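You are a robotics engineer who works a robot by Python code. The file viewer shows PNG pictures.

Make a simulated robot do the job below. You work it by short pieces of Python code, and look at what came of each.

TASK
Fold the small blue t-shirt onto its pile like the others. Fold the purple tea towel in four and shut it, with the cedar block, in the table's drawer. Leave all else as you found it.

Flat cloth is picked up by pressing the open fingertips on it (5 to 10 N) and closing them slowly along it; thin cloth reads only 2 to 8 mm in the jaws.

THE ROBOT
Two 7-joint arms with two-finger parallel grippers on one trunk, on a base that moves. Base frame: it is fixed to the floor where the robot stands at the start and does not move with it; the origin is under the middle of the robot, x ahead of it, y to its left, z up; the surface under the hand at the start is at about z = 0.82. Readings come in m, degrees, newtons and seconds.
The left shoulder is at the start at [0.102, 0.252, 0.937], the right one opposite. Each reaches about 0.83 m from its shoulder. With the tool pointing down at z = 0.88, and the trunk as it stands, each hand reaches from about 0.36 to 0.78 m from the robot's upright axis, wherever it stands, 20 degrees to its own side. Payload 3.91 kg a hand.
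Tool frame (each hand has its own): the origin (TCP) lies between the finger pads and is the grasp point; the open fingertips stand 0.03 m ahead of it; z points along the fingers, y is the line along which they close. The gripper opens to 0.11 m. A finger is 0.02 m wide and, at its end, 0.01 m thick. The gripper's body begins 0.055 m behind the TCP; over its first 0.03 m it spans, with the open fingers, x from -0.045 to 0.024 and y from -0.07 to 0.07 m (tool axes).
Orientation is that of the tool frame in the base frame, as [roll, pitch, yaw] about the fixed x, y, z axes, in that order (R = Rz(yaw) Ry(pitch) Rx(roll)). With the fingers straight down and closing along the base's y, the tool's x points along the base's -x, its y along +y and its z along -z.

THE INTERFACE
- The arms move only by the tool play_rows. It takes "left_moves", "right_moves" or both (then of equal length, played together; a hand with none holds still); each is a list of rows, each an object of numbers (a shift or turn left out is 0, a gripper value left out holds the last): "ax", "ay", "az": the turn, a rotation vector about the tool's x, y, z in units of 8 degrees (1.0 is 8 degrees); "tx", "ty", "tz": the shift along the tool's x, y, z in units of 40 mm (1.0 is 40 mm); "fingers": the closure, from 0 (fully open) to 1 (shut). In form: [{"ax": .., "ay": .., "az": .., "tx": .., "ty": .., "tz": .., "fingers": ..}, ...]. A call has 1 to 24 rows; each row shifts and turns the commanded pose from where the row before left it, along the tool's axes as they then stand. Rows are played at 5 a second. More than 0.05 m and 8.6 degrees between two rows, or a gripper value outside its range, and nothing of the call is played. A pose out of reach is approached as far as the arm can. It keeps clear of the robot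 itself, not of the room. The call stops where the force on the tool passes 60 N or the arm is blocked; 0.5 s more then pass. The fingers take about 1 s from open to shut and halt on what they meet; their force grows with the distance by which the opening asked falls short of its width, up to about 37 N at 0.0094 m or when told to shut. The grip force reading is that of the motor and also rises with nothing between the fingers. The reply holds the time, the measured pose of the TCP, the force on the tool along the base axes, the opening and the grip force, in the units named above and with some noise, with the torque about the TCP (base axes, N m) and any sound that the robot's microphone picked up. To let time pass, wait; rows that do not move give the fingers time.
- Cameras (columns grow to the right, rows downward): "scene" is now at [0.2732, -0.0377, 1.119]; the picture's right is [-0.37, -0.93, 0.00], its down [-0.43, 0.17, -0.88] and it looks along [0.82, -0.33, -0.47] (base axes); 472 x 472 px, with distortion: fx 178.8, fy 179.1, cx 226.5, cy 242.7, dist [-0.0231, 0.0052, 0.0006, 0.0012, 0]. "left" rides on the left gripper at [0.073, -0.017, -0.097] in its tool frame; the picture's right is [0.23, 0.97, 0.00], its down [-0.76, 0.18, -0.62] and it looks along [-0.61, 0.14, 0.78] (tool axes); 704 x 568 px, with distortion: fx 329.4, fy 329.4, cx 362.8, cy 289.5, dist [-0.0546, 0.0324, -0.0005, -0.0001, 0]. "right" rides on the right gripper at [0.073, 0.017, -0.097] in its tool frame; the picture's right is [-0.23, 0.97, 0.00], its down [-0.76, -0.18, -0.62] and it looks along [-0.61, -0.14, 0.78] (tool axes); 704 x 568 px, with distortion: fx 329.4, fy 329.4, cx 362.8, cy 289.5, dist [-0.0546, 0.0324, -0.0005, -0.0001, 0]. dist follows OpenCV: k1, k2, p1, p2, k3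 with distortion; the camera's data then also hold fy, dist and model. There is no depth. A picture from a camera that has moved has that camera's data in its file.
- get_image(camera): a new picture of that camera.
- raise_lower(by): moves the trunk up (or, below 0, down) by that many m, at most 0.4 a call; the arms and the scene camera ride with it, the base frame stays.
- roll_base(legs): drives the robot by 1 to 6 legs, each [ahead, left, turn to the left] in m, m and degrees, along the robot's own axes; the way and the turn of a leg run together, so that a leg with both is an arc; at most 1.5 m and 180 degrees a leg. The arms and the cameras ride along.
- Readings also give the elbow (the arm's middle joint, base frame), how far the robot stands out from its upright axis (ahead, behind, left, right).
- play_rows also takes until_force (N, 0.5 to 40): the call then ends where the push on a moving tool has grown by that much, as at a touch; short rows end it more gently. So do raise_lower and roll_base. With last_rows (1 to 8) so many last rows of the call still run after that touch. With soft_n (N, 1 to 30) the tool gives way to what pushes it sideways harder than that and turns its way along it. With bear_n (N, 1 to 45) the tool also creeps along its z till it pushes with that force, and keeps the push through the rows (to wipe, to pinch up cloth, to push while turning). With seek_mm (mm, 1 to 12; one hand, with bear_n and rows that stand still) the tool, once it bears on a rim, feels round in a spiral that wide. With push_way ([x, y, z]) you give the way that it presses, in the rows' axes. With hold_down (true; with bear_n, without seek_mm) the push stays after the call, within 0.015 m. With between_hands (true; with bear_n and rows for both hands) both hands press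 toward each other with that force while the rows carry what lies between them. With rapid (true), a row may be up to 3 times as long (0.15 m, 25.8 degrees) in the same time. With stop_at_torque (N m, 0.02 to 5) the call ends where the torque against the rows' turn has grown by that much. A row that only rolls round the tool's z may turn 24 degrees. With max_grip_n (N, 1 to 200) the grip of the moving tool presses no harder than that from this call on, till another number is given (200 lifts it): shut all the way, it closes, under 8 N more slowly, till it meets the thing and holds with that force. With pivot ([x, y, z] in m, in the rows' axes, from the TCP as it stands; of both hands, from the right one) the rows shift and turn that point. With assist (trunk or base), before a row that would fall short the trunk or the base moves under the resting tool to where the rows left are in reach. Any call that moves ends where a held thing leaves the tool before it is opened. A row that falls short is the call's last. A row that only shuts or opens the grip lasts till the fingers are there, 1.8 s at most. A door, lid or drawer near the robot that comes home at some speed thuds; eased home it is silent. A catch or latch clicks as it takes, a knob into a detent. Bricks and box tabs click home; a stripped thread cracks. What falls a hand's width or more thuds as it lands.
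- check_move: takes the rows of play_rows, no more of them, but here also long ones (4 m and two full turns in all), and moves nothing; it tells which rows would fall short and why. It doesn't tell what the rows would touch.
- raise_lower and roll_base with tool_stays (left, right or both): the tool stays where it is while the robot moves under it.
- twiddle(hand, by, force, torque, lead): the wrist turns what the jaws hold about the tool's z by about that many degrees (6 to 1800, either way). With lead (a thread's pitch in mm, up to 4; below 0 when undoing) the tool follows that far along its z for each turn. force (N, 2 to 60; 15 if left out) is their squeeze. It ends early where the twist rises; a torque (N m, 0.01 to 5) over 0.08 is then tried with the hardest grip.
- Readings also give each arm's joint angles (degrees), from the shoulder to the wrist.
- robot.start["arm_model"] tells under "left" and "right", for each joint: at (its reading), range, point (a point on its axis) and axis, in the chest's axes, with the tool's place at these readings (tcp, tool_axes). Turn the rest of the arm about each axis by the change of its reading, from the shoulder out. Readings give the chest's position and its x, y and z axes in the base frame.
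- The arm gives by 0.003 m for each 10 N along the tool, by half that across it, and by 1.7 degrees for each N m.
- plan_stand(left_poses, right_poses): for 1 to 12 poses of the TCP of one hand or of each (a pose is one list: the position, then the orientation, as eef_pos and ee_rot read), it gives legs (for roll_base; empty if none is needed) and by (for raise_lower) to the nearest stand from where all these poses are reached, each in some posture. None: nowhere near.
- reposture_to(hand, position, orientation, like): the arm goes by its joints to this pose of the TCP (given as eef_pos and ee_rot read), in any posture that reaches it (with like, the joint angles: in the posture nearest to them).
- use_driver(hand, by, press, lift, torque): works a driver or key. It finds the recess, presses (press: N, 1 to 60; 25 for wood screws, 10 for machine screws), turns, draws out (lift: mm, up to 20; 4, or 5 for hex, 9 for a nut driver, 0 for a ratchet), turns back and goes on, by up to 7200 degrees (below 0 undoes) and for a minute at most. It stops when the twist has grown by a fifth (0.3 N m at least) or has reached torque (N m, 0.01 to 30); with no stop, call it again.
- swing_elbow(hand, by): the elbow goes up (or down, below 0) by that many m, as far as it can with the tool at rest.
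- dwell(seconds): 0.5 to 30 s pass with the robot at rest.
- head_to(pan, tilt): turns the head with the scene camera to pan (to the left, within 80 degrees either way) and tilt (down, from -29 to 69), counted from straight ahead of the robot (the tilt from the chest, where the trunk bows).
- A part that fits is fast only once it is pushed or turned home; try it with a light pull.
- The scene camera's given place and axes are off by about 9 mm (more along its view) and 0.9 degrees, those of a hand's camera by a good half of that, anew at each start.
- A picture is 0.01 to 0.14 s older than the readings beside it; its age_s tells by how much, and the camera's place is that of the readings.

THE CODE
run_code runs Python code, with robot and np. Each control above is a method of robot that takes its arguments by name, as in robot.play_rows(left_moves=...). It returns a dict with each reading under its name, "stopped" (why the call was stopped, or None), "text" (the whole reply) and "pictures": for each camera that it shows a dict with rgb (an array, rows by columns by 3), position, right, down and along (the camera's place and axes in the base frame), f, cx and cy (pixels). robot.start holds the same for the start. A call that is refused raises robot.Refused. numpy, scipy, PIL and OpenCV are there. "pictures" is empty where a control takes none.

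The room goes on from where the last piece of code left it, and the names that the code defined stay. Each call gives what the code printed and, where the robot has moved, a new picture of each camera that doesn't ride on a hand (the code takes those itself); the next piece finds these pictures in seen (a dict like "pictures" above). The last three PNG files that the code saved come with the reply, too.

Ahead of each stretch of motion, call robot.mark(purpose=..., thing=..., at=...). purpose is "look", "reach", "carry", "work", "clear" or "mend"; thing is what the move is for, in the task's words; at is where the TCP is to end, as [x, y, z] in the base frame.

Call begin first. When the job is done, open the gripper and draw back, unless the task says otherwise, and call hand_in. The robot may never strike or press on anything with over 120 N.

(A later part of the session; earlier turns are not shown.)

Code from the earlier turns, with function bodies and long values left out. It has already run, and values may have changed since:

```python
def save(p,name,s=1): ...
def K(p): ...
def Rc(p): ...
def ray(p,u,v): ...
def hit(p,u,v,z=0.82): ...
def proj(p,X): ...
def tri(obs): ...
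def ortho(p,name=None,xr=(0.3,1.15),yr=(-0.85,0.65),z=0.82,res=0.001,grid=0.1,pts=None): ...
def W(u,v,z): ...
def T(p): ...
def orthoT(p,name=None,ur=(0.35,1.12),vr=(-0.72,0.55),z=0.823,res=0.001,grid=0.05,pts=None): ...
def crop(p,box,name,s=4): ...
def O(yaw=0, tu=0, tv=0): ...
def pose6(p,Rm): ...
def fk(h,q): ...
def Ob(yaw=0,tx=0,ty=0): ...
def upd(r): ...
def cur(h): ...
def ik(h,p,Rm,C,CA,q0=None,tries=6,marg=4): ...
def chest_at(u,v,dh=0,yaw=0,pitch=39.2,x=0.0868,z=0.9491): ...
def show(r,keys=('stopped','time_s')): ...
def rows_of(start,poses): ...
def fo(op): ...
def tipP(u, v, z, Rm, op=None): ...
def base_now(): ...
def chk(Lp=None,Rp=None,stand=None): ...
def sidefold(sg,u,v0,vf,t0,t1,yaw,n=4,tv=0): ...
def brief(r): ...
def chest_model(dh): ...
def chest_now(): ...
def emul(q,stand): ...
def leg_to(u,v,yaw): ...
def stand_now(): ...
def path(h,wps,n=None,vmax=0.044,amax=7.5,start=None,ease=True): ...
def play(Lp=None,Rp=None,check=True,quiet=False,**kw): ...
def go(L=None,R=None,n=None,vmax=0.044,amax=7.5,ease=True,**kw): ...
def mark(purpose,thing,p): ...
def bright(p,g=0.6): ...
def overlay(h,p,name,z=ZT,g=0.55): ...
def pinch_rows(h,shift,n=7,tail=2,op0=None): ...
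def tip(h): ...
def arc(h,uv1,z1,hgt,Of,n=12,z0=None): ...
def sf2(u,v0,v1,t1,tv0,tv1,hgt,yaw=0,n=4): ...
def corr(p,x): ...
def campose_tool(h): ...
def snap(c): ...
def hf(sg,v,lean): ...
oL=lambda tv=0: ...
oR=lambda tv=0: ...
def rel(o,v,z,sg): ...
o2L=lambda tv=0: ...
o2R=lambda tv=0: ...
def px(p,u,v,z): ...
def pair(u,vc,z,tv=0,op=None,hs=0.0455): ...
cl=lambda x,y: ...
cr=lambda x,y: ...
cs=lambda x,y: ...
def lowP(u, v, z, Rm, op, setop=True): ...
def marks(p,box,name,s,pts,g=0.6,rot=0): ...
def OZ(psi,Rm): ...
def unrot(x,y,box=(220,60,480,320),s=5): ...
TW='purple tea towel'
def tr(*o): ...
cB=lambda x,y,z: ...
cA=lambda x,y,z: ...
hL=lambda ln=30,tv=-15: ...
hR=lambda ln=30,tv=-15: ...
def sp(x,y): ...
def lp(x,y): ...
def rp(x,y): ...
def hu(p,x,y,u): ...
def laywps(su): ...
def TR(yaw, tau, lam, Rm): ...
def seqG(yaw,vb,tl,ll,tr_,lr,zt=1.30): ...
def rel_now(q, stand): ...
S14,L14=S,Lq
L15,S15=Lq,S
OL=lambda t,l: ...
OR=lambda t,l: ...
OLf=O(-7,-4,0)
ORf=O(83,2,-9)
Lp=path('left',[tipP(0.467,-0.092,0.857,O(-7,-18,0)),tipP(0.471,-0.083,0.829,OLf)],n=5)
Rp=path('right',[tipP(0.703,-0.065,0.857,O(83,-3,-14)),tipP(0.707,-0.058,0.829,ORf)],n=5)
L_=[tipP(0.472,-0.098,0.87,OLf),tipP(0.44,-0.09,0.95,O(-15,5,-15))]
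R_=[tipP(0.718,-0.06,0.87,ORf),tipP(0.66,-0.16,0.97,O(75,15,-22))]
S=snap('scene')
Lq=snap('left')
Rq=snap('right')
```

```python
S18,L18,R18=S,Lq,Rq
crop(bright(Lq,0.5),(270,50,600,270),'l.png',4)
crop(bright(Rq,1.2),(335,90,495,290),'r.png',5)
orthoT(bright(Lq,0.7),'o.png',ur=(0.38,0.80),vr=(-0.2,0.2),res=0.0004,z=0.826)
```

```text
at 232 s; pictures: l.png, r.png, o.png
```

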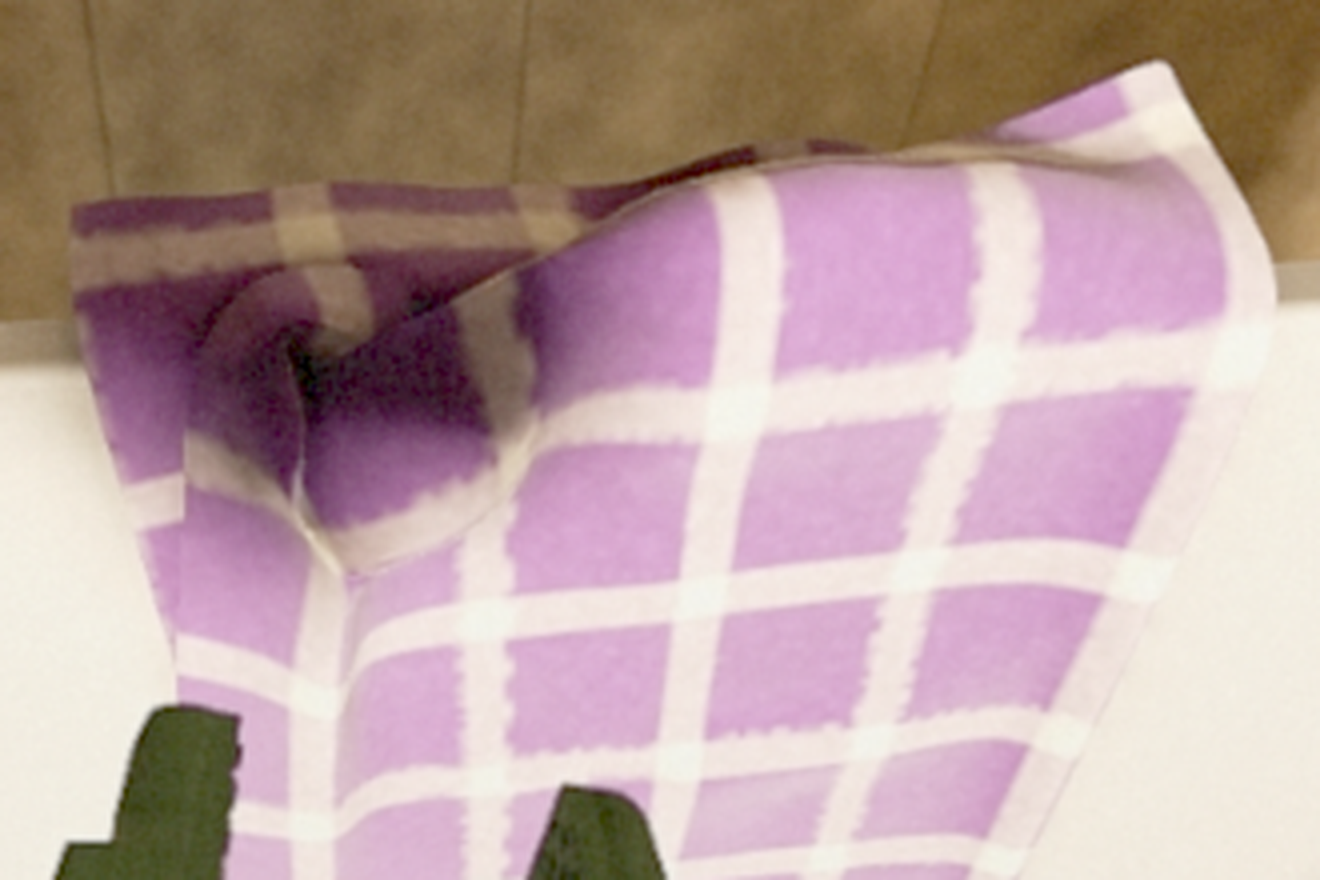

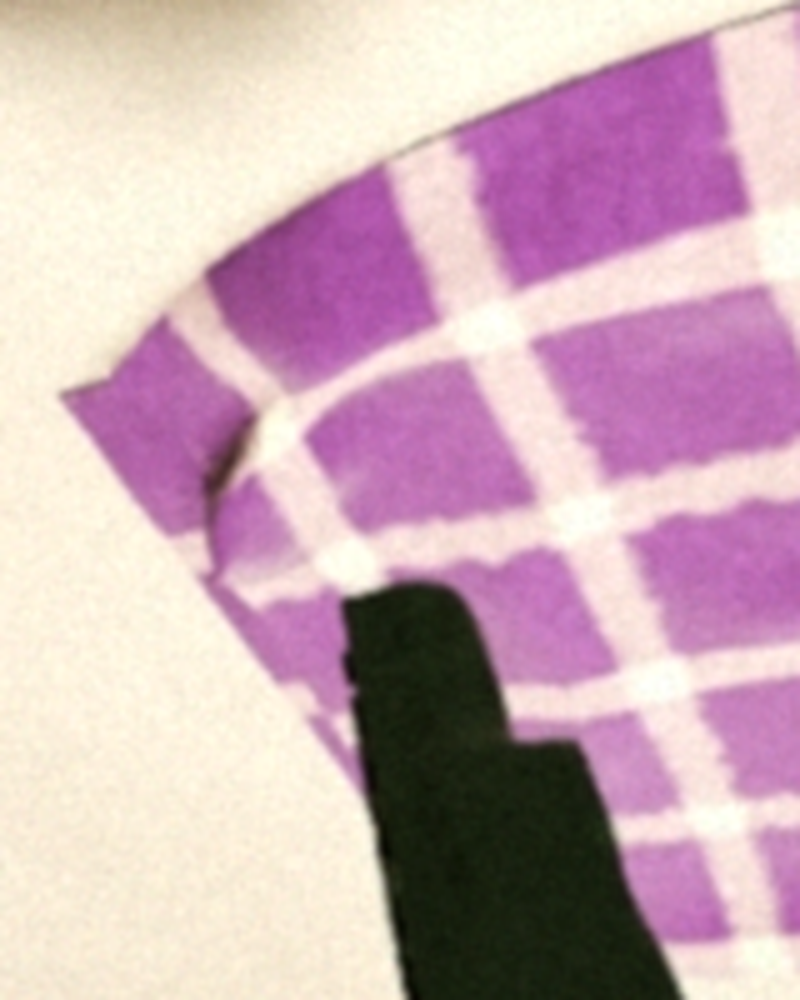

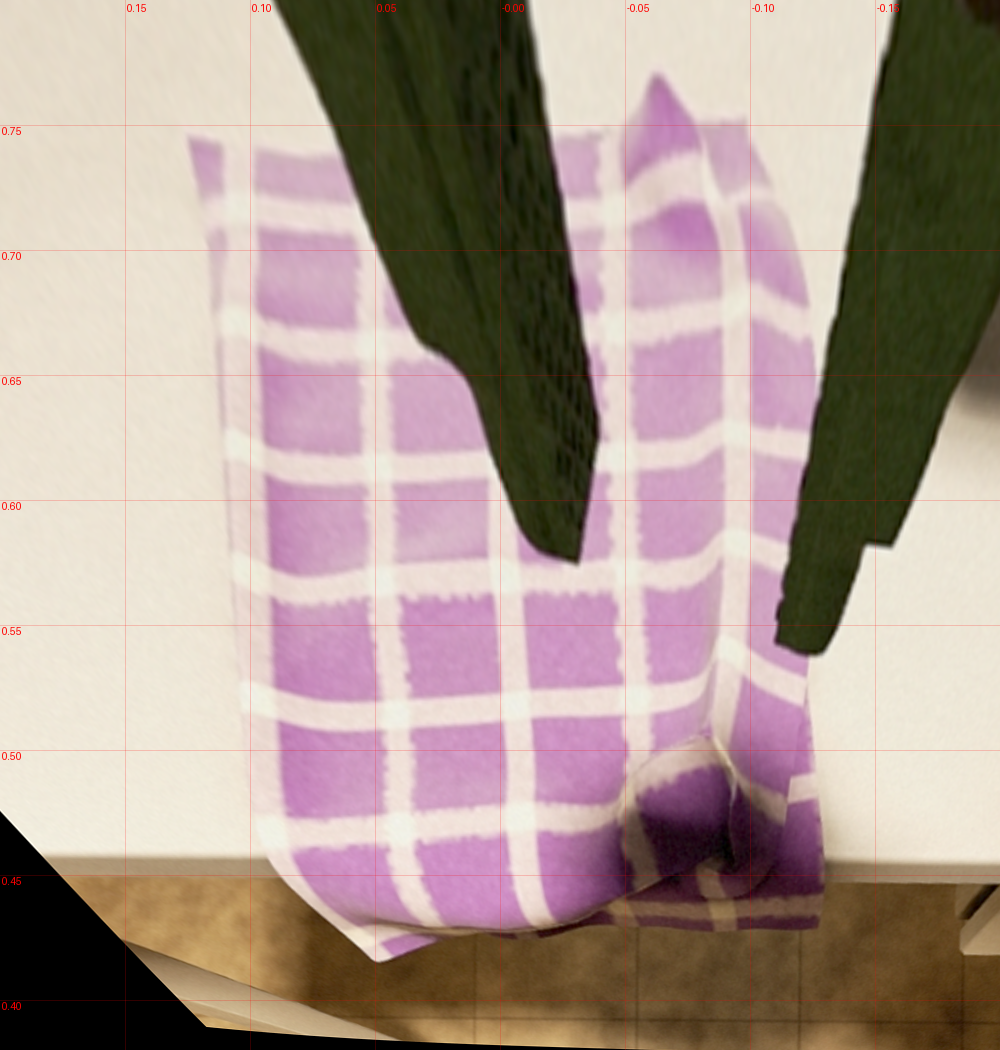

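```python
def seq2(ln=14,t0=-68,t1=-30,t3=25):
    P=[(0.39,0.85,t0),(0.45,0.825,t0),(0.37,0.84,(t0+t1)/2),(0.295,0.865,t1),(0.35,0.94,t1+5),(0.44,0.96,-10),(0.52,0.915,10),(0.565,0.838,t3)]
    return [tipP(u,0.06,z,hL(ln,t)) for u,z,t in P],[tipP(u,-0.085,z,hR(ln,t)) for u,z,t in P]
for dh in (0.2,0.1):
  for su in (-0.18,-0.12,-0.06,0.0):
    L_,R_=seq2()
    print(dh,su,brief(chk(L_,R_,stand=(su,-0.012,0,dh))))
```

```text
0.2 -0.18 l[7,8|the arm is stretched|0.032,6.0] r[7,8|the arm is stretched|0.032,6.0]
0.2 -0.12 l[8|the arm is stretched|0.084,13.0] r[8|the arm is stretched|0.084,13.0]
0.2 -0.06 l[4,8|joint 4 at its end (1 is at the sh|0.026,6.0] r[4,8|joint 4 at its end (1 is at the sh|0.026,6.0]
0.2 0.0 l[3,4,5,6|joint 4 at its end (1 is at the sh|0.009,2.0] r[3,4,5,6|joint 4 at its end (1 is at the sh|0.008,2.0]
0.1 -0.18 l[7,8|the arm is stretched|0.024,5.0] r[7,8|the arm is stretched|0.023,4.0]
0.1 -0.12 l[8|the arm is stretched|0.066,10.0] r[8|the arm is stretched|0.066,10.0]
0.1 -0.06 l[1,3,4,5,8|joint 4 at its end (1 is at the sh|0.015,24.0] r[1,3,4,5,8|joint 4 at its end (1 is at the sh|0.019,10.0]
0.1 0.0 l[1,2,3,4,5|joint 4 at its end (1 is at the sh|0.047,39.0] r[1,2,3,4,5,6|joint 4 at its end (1 is at the sh|0.062,24.0]
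at 232 s; pictures: scene
```

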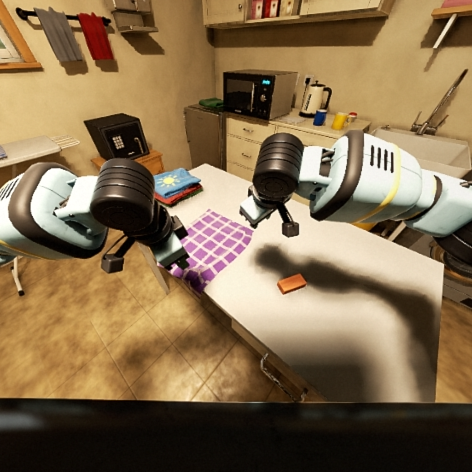

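```python
for su,ln,t1,t3 in [(-0.04,14,-15,20),(-0.03,14,-10,25),(-0.02,14,-8,28),(-0.04,20,-15,22),(-0.02,22,-12,28),(-0.05,14,-18,18)]:
    L_,R_=seq2(ln,-68,t1,t3)
    print(su,ln,t1,t3,brief(chk(L_,R_,stand=(su,-0.012,0,0.2))))
```

```text
-0.04 14 -15 20 OK every row is in reach
-0.03 14 -10 25 l[8|the arm is stretched|0.006,1.0] r[8|the arm is stretched|0.005,1.0]
-0.02 14 -8 28 l[8|the arm is stretched|0.005,1.0] r[8|the arm is stretched|0.005,1.0]
-0.04 20 -15 22 OK every row is in reach
-0.02 22 -12 28 l[4|joint 4 at its end (1 is at the sh|0.06,24.0] r[4|joint 4 at its end (1 is at the sh|0.06,24.0]
-0.05 14 -18 18 OK every row is in reach
at 232 s; pictures: scene
```

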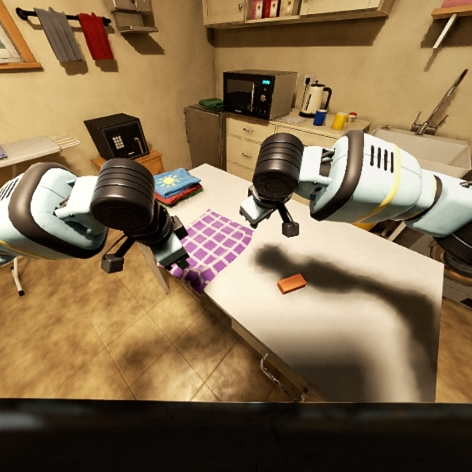

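```python
mark('reach',TW,tipP(0.45,0.06,0.825,hL(14,-68)))
r=robot.roll_base(legs=[leg_to(-0.04,-0.012,0)]); upd(r); print(r['stopped'],stand_now(),tip('left'),tip('right'))
S=snap('scene'); save(S,'s.png',2)
Lq=snap('left'); save(bright(Lq,0.7),'l.png',1.5)
Rq=snap('right'); save(bright(Rq,0.7),'r.png',1.5)
```

```text
None [-0.045 -0.012  0.1  ] [0.40838866 0.09823674 0.94995615] [ 0.52748188 -0.09929673  0.97010155]
at 237 s; pictures: scene, s.png, l.png, r.png
```

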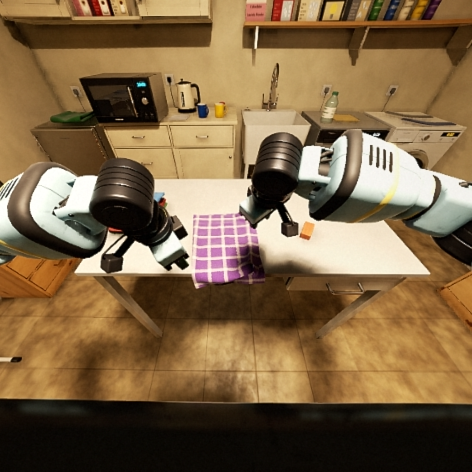

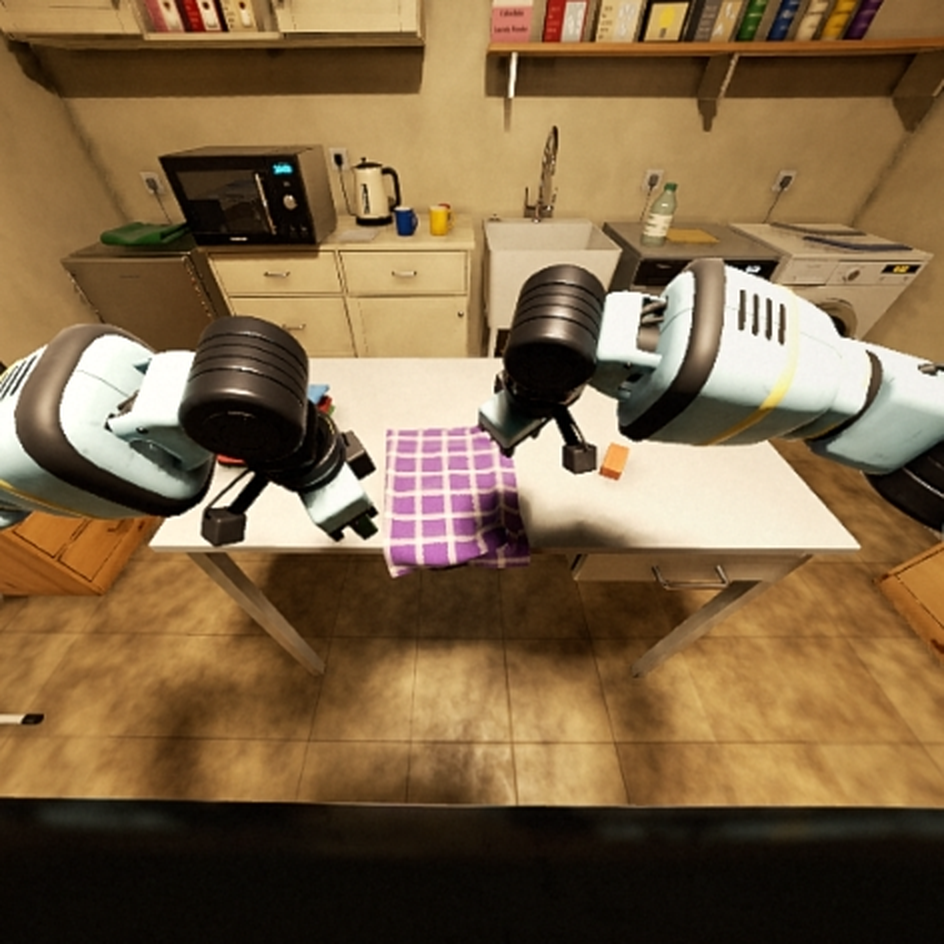

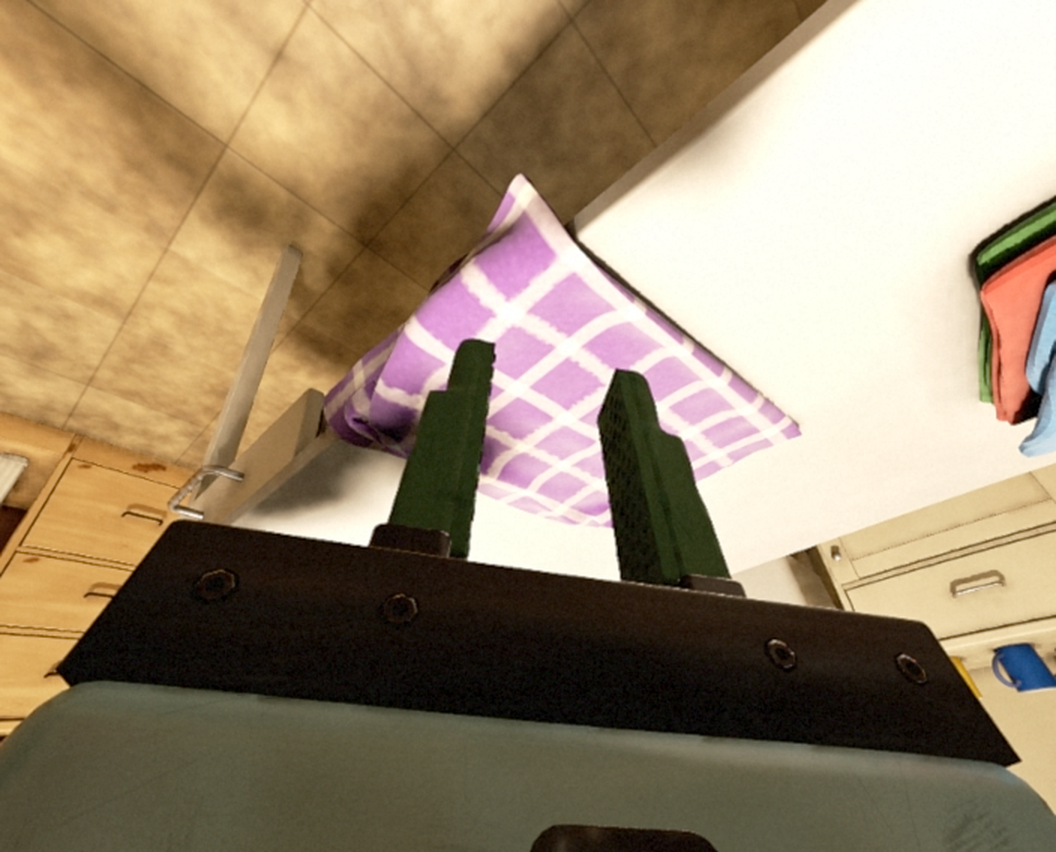

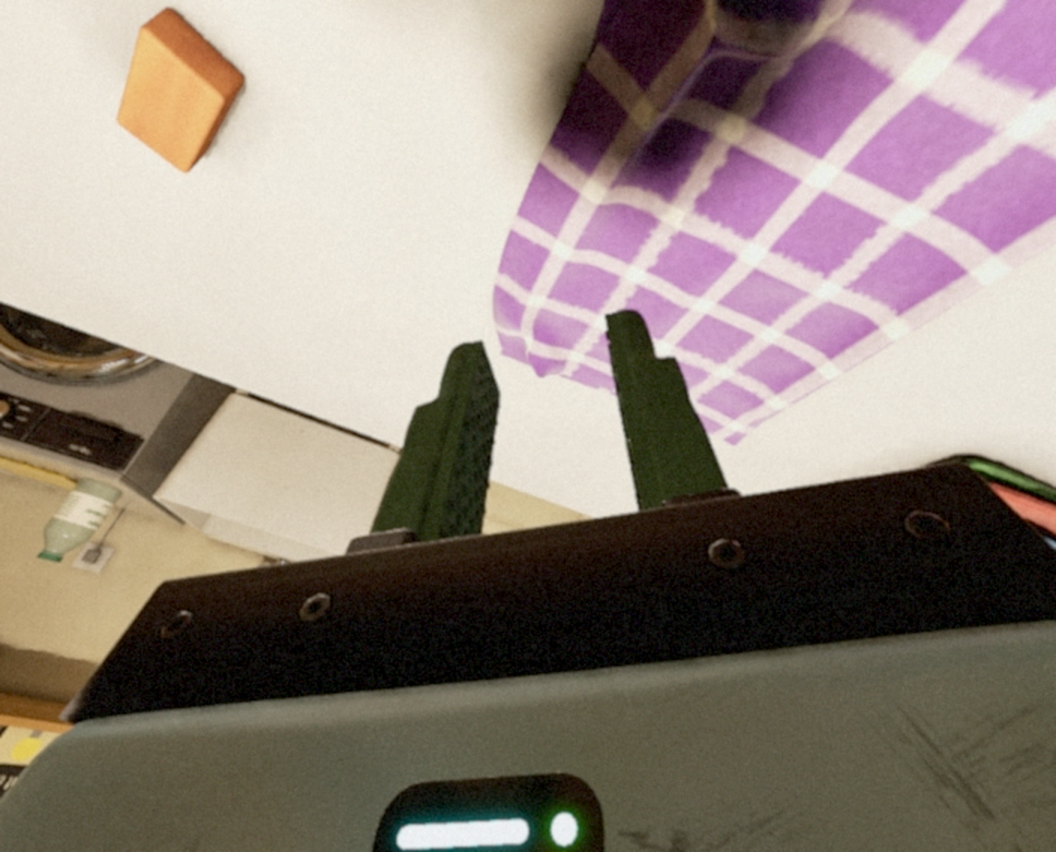

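```python
S19,L19,R19=S,Lq,Rq
print('spine corner',tr((L18,560,65),(Lq,347,116),(S,197.5,288.5)))
print('right corner',tr((L18,288,101),(S,264.5,282)))
crop(bright(S,0.6),(180,245,380,305),'s.png',7)
crop(bright(L15,0.8),(0,0,330,150),'a.png',3)
crop(bright(L14,0.8),(0,160,230,340),'b.png',4)
```

```text
spine corner (array([0.432, 0.085, 0.774]), [0.0026, 0.0025, 0.0017])
right corner (array([ 0.446, -0.129,  0.79 ]), [0.0019, 0.0019])
at 237 s; pictures: s.png, a.png, b.png
```

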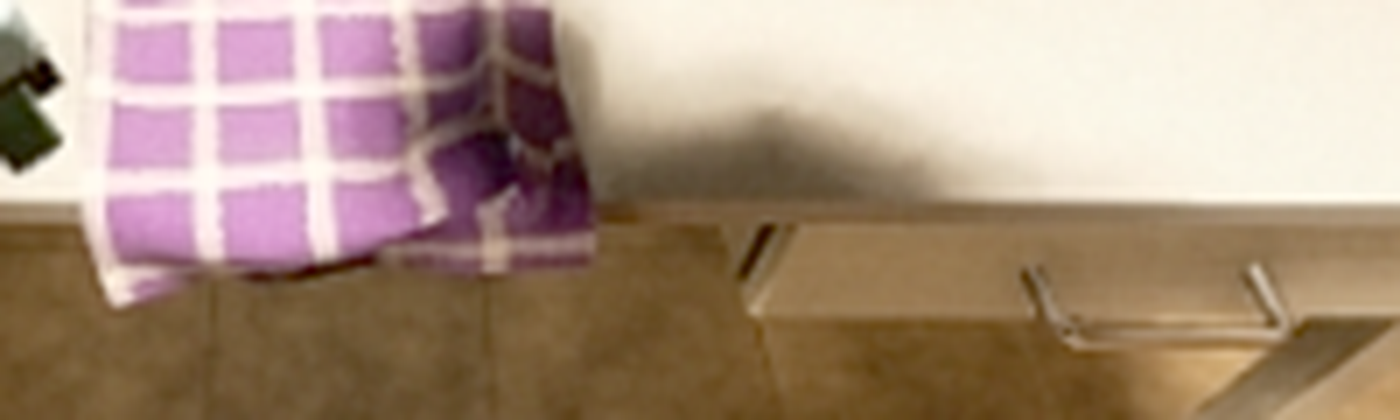

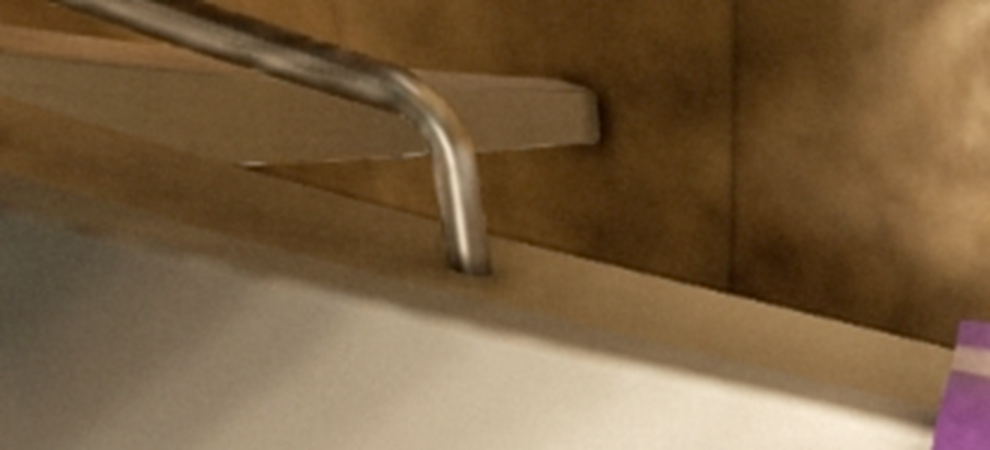

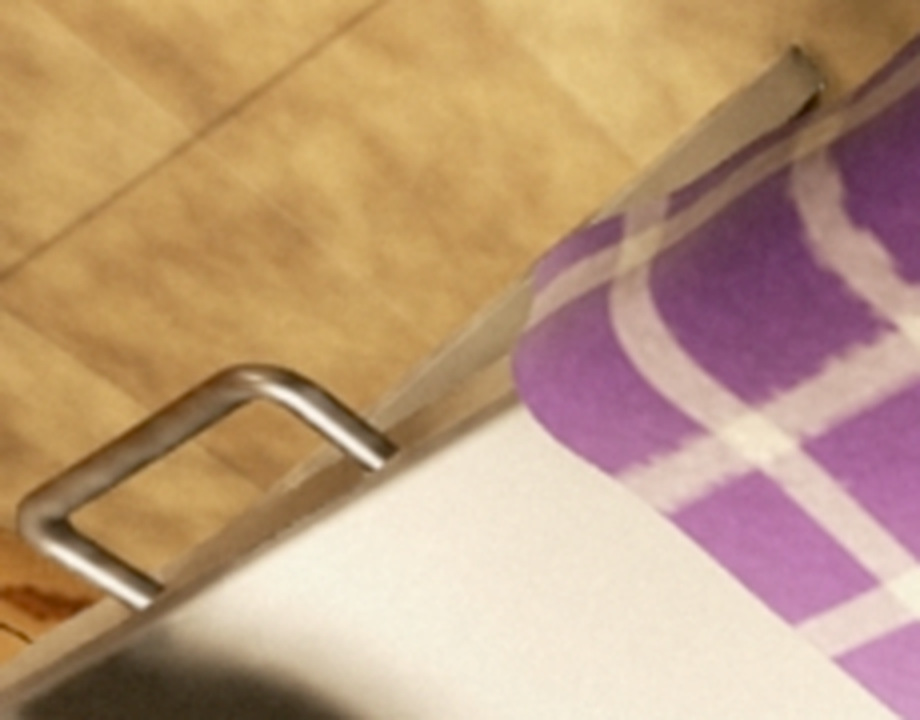

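```python
L_=[tipP(0.385,0.07,0.88,O(-62,-5,-45),0.06),tipP(0.385,0.05,0.805,hL(12,-78),0.085)]
R_=[tipP(0.43,-0.10,0.915,O(62,8,-42),0.06),tipP(0.375,-0.095,0.81,hR(12,-78),0.085)]
mark('reach',TW,L_[-1])
go(L=L_,R=R_)
S=snap('scene'); crop(bright(S,0.6),(150,195,310,335),'s.png',7)
Lq=snap('left'); save(bright(Lq,0.6),'l.png',1.5)
Rq=snap('right'); save(bright(Rq,0.6),'r.png',1.5)
```

```text
stopped: None t 239.3
left T [0.356  0.0553 0.8106] rot [101.8, 2.3, 67.9] F [0.3, 0.2, 0.2] open 0.0832 g 0.0 q [88.5, 23.6, -126.1, 123.2, -34.3, -100.2, 24.3] elb [0.29 0.35 0.97]
right T [ 0.3459 -0.1019  0.8155] rot [-101.6, 2.6, -88.7] F [0.2, -0.9, -2.2] open 0.0857 g 0.0 q [87.6, 29.5, -127.0, 127.4, -38.8, -99.6, 23.6] elb [ 0.28 -0.4   0.97]
at 239 s; pictures: scene, s.png, l.png, r.png
```

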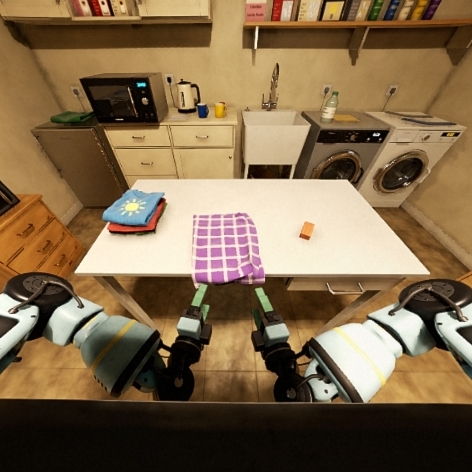

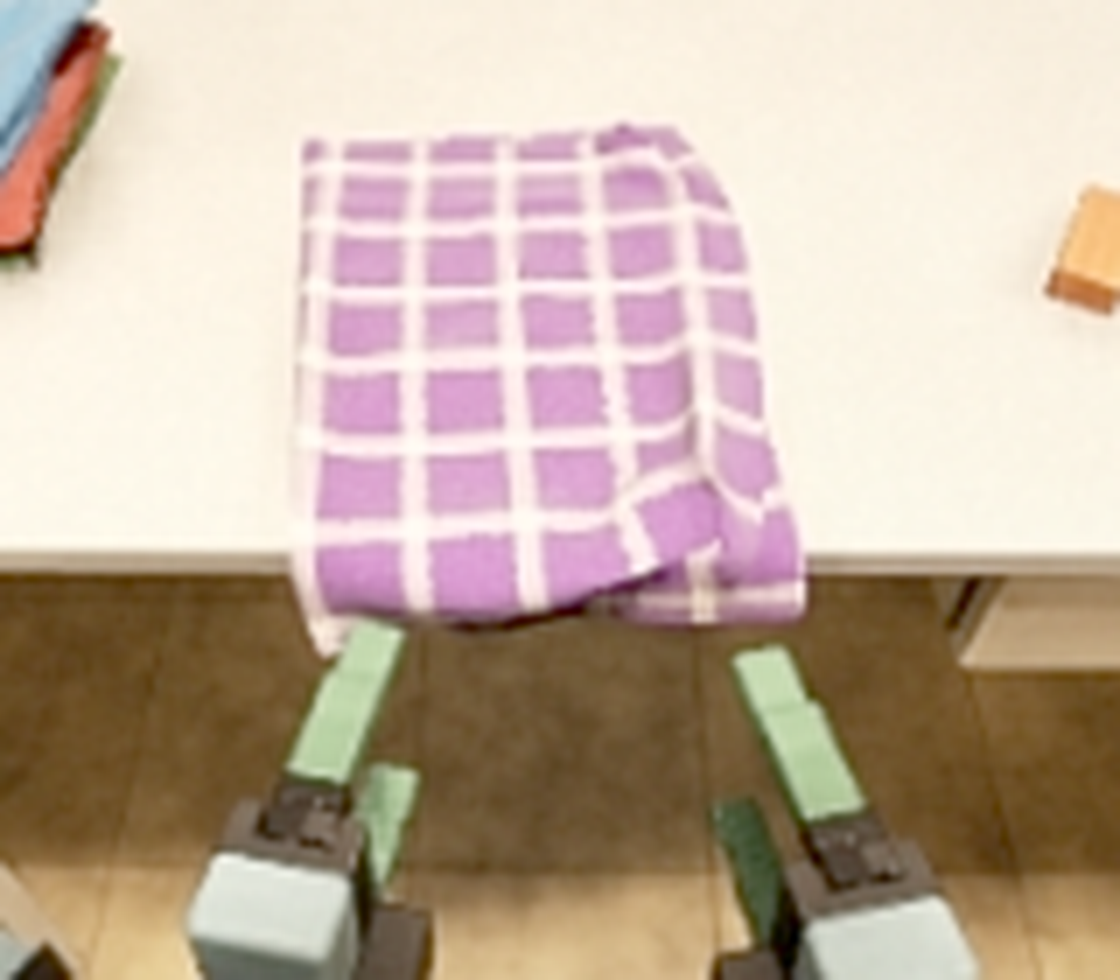

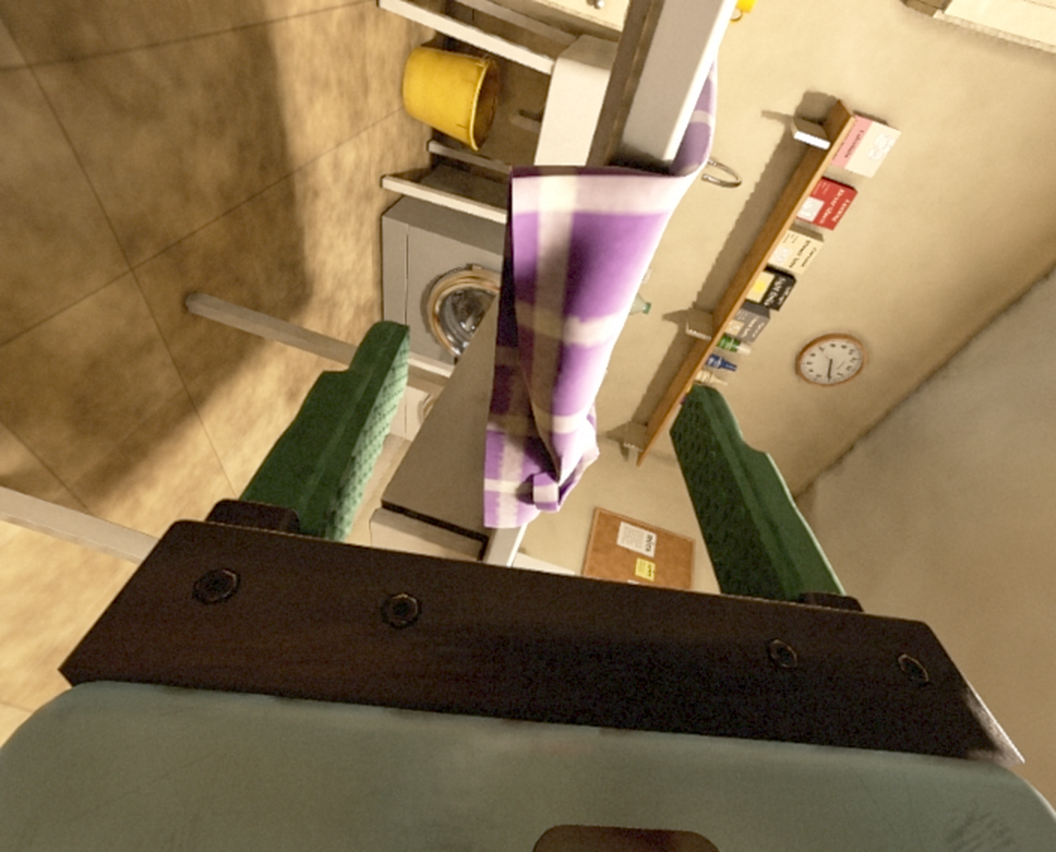

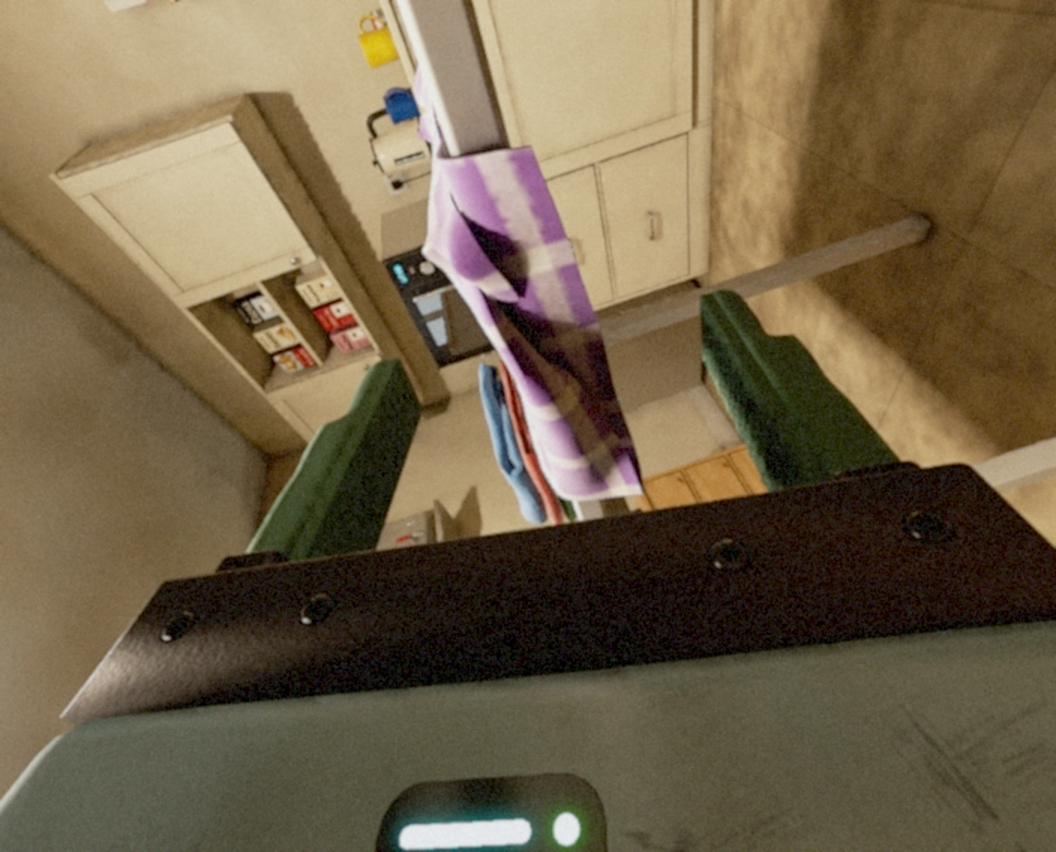

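```python
S20,L20,R20=S,Lq,Rq
print('spine',tr((Lq,341.5,112),(Rq,428,328.5),(L19,347,116)))
print('rc',tr((Lq,324.5,351),(Rq,353,98)))
crop(bright(Lq,0.6),(300,90,490,370),'l.png',4)
crop(bright(Rq,0.6),(265,70,455,350),'r.png',4)
print(np.round(T(Lq['position']),3),np.round(T(Rq['position']),3))
```

```text
spine (array([0.428, 0.085, 0.776]), [0.0019, 0.0015, 0.0013])
rc (array([ 0.427, -0.13 ,  0.795]), [0.0011, 0.0011])
[0.275 0.15  0.808] [ 0.262 -0.188  0.816]
at 239 s; pictures: l.png, r.png
```

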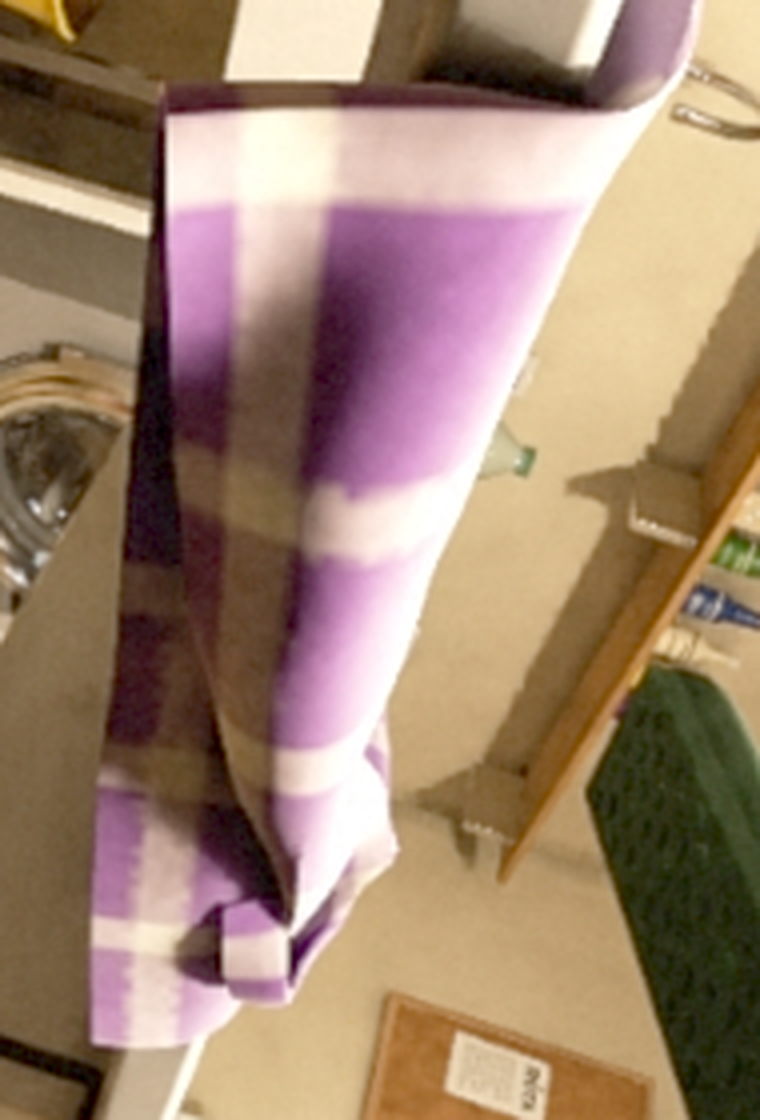

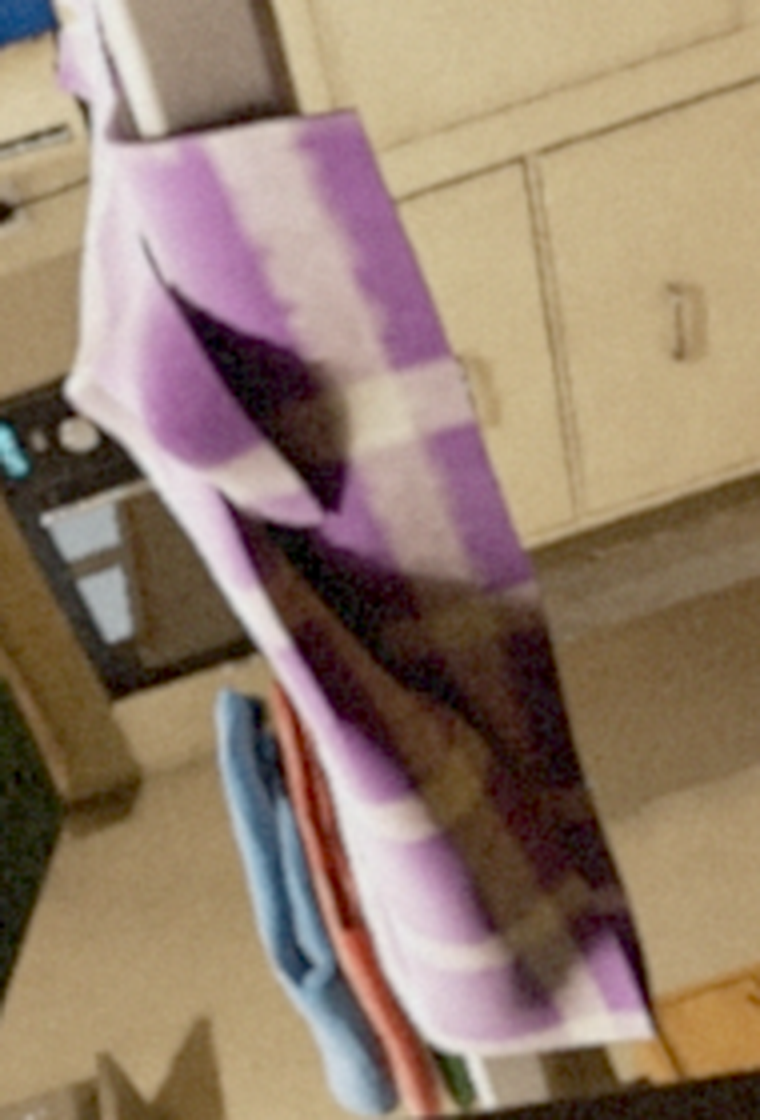

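```python
Rl=hL(12,-78)
Lp=path('left',[lowP(0.42,0.066,0.757,Rl,0.085,False),lowP(0.459,0.060,0.757,Rl,0.085,False)],n=5)
for u,z,op in [(0.457,0.766,0.08),(0.450,0.772,0.075),(0.443,0.779,0.065),(0.436,0.788,0.052),(0.431,0.798,0.036),(0.429,0.807,0.018),(0.429,0.811,0.0),(0.429,0.811,0.0),(0.429,0.811,0.0)]:
    Lp.append(lowP(u,0.062,z,Rl,op))
mark('reach',TW,Lp[-1])
play(Lp=Lp)
Lq=snap('left'); save(bright(Lq,0.6),'l.png',1.5)
Rq=snap('right'); save(bright(Rq,0.6),'r.png',1.5); print(tip('left'))
```

```text
stopped: None t 242.5
left T [0.4023 0.0689 0.8226] rot [101.8, 2.5, 67.9] F [0.5, 0.1, 0.3] open 0.0076 g 32.1 q [90.7, 29.0, -120.9, 121.5, -32.3, -90.9, 23.5] elb [0.29 0.38 0.99]
right T [ 0.3461 -0.102   0.8156] rot [-101.7, 2.6, -88.8] F [0.3, -0.9, -2.1] open 0.0857 g 0.1 q [87.7, 29.5, -127.0, 127.4, -38.7, -99.6, 23.6] elb [ 0.28 -0.4   0.97]
left_mean force [0.51, 0.15, 0.08]
right_mean force [0.37, -0.96, -1.92]
[0.43096362 0.06273162 0.81647096]
at 242 s; pictures: scene, l.png, r.png
```

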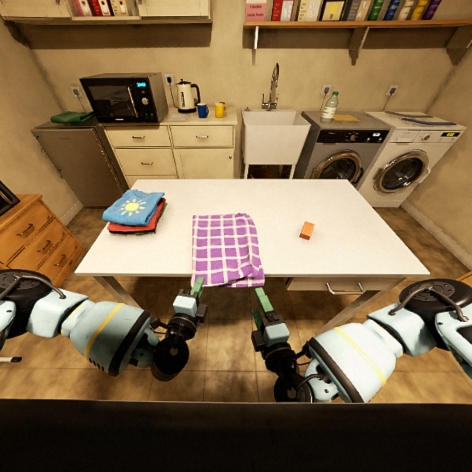

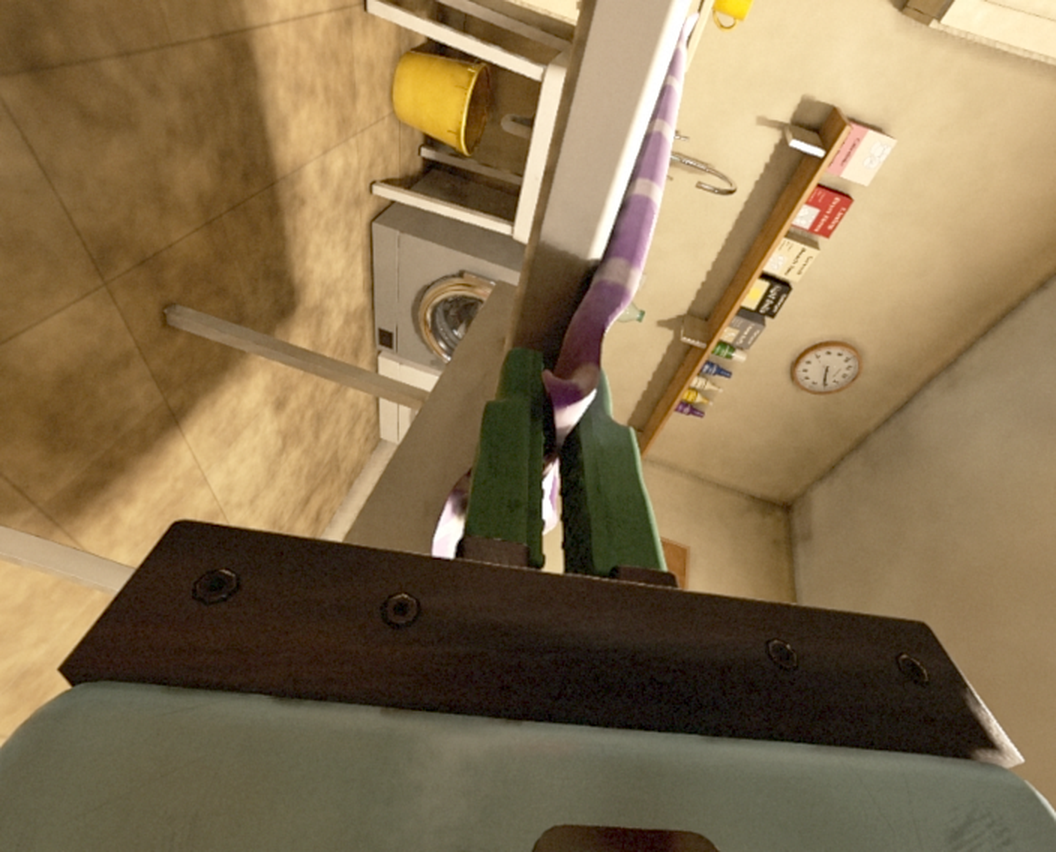

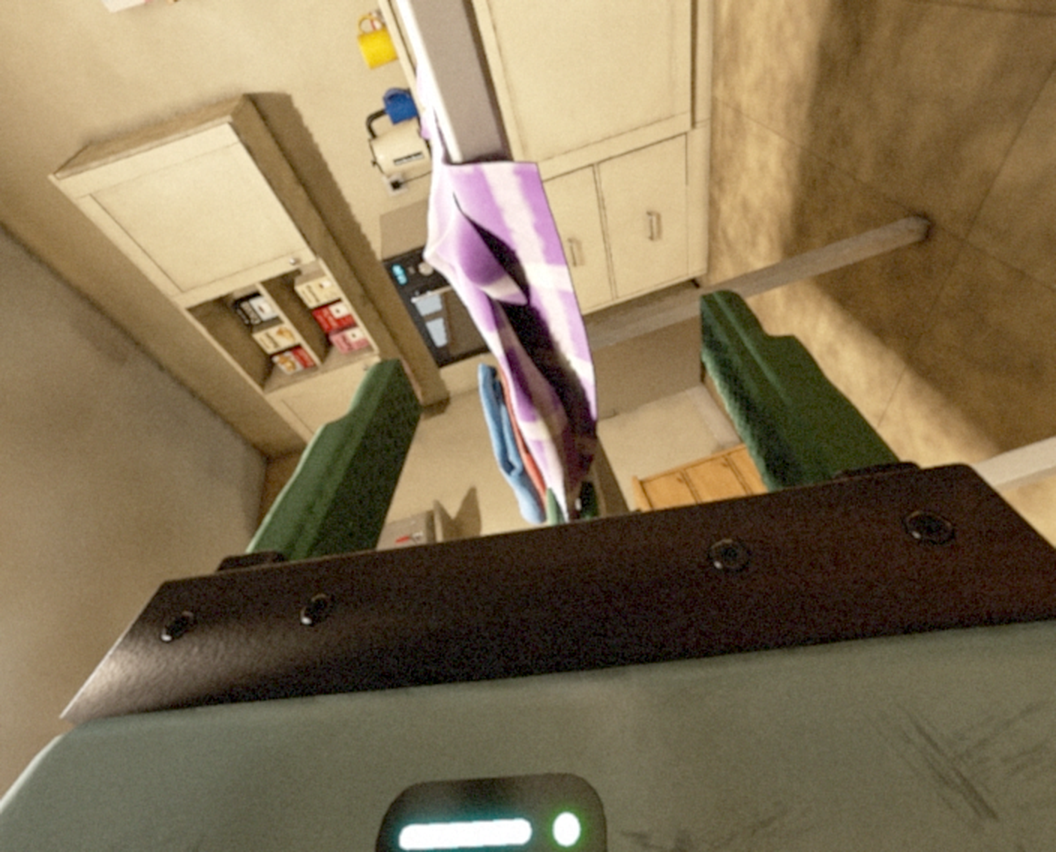

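```python
S=snap('scene'); crop(bright(S,0.8),(175,240,285,330),'s.png',10)
crop(bright(Lq,0.7),(280,150,450,385),'l.png',5)
crop(bright(Rq,0.7),(280,120,430,355),'r.png',5)
```

```text
at 242 s; pictures: s.png, l.png, r.png
```

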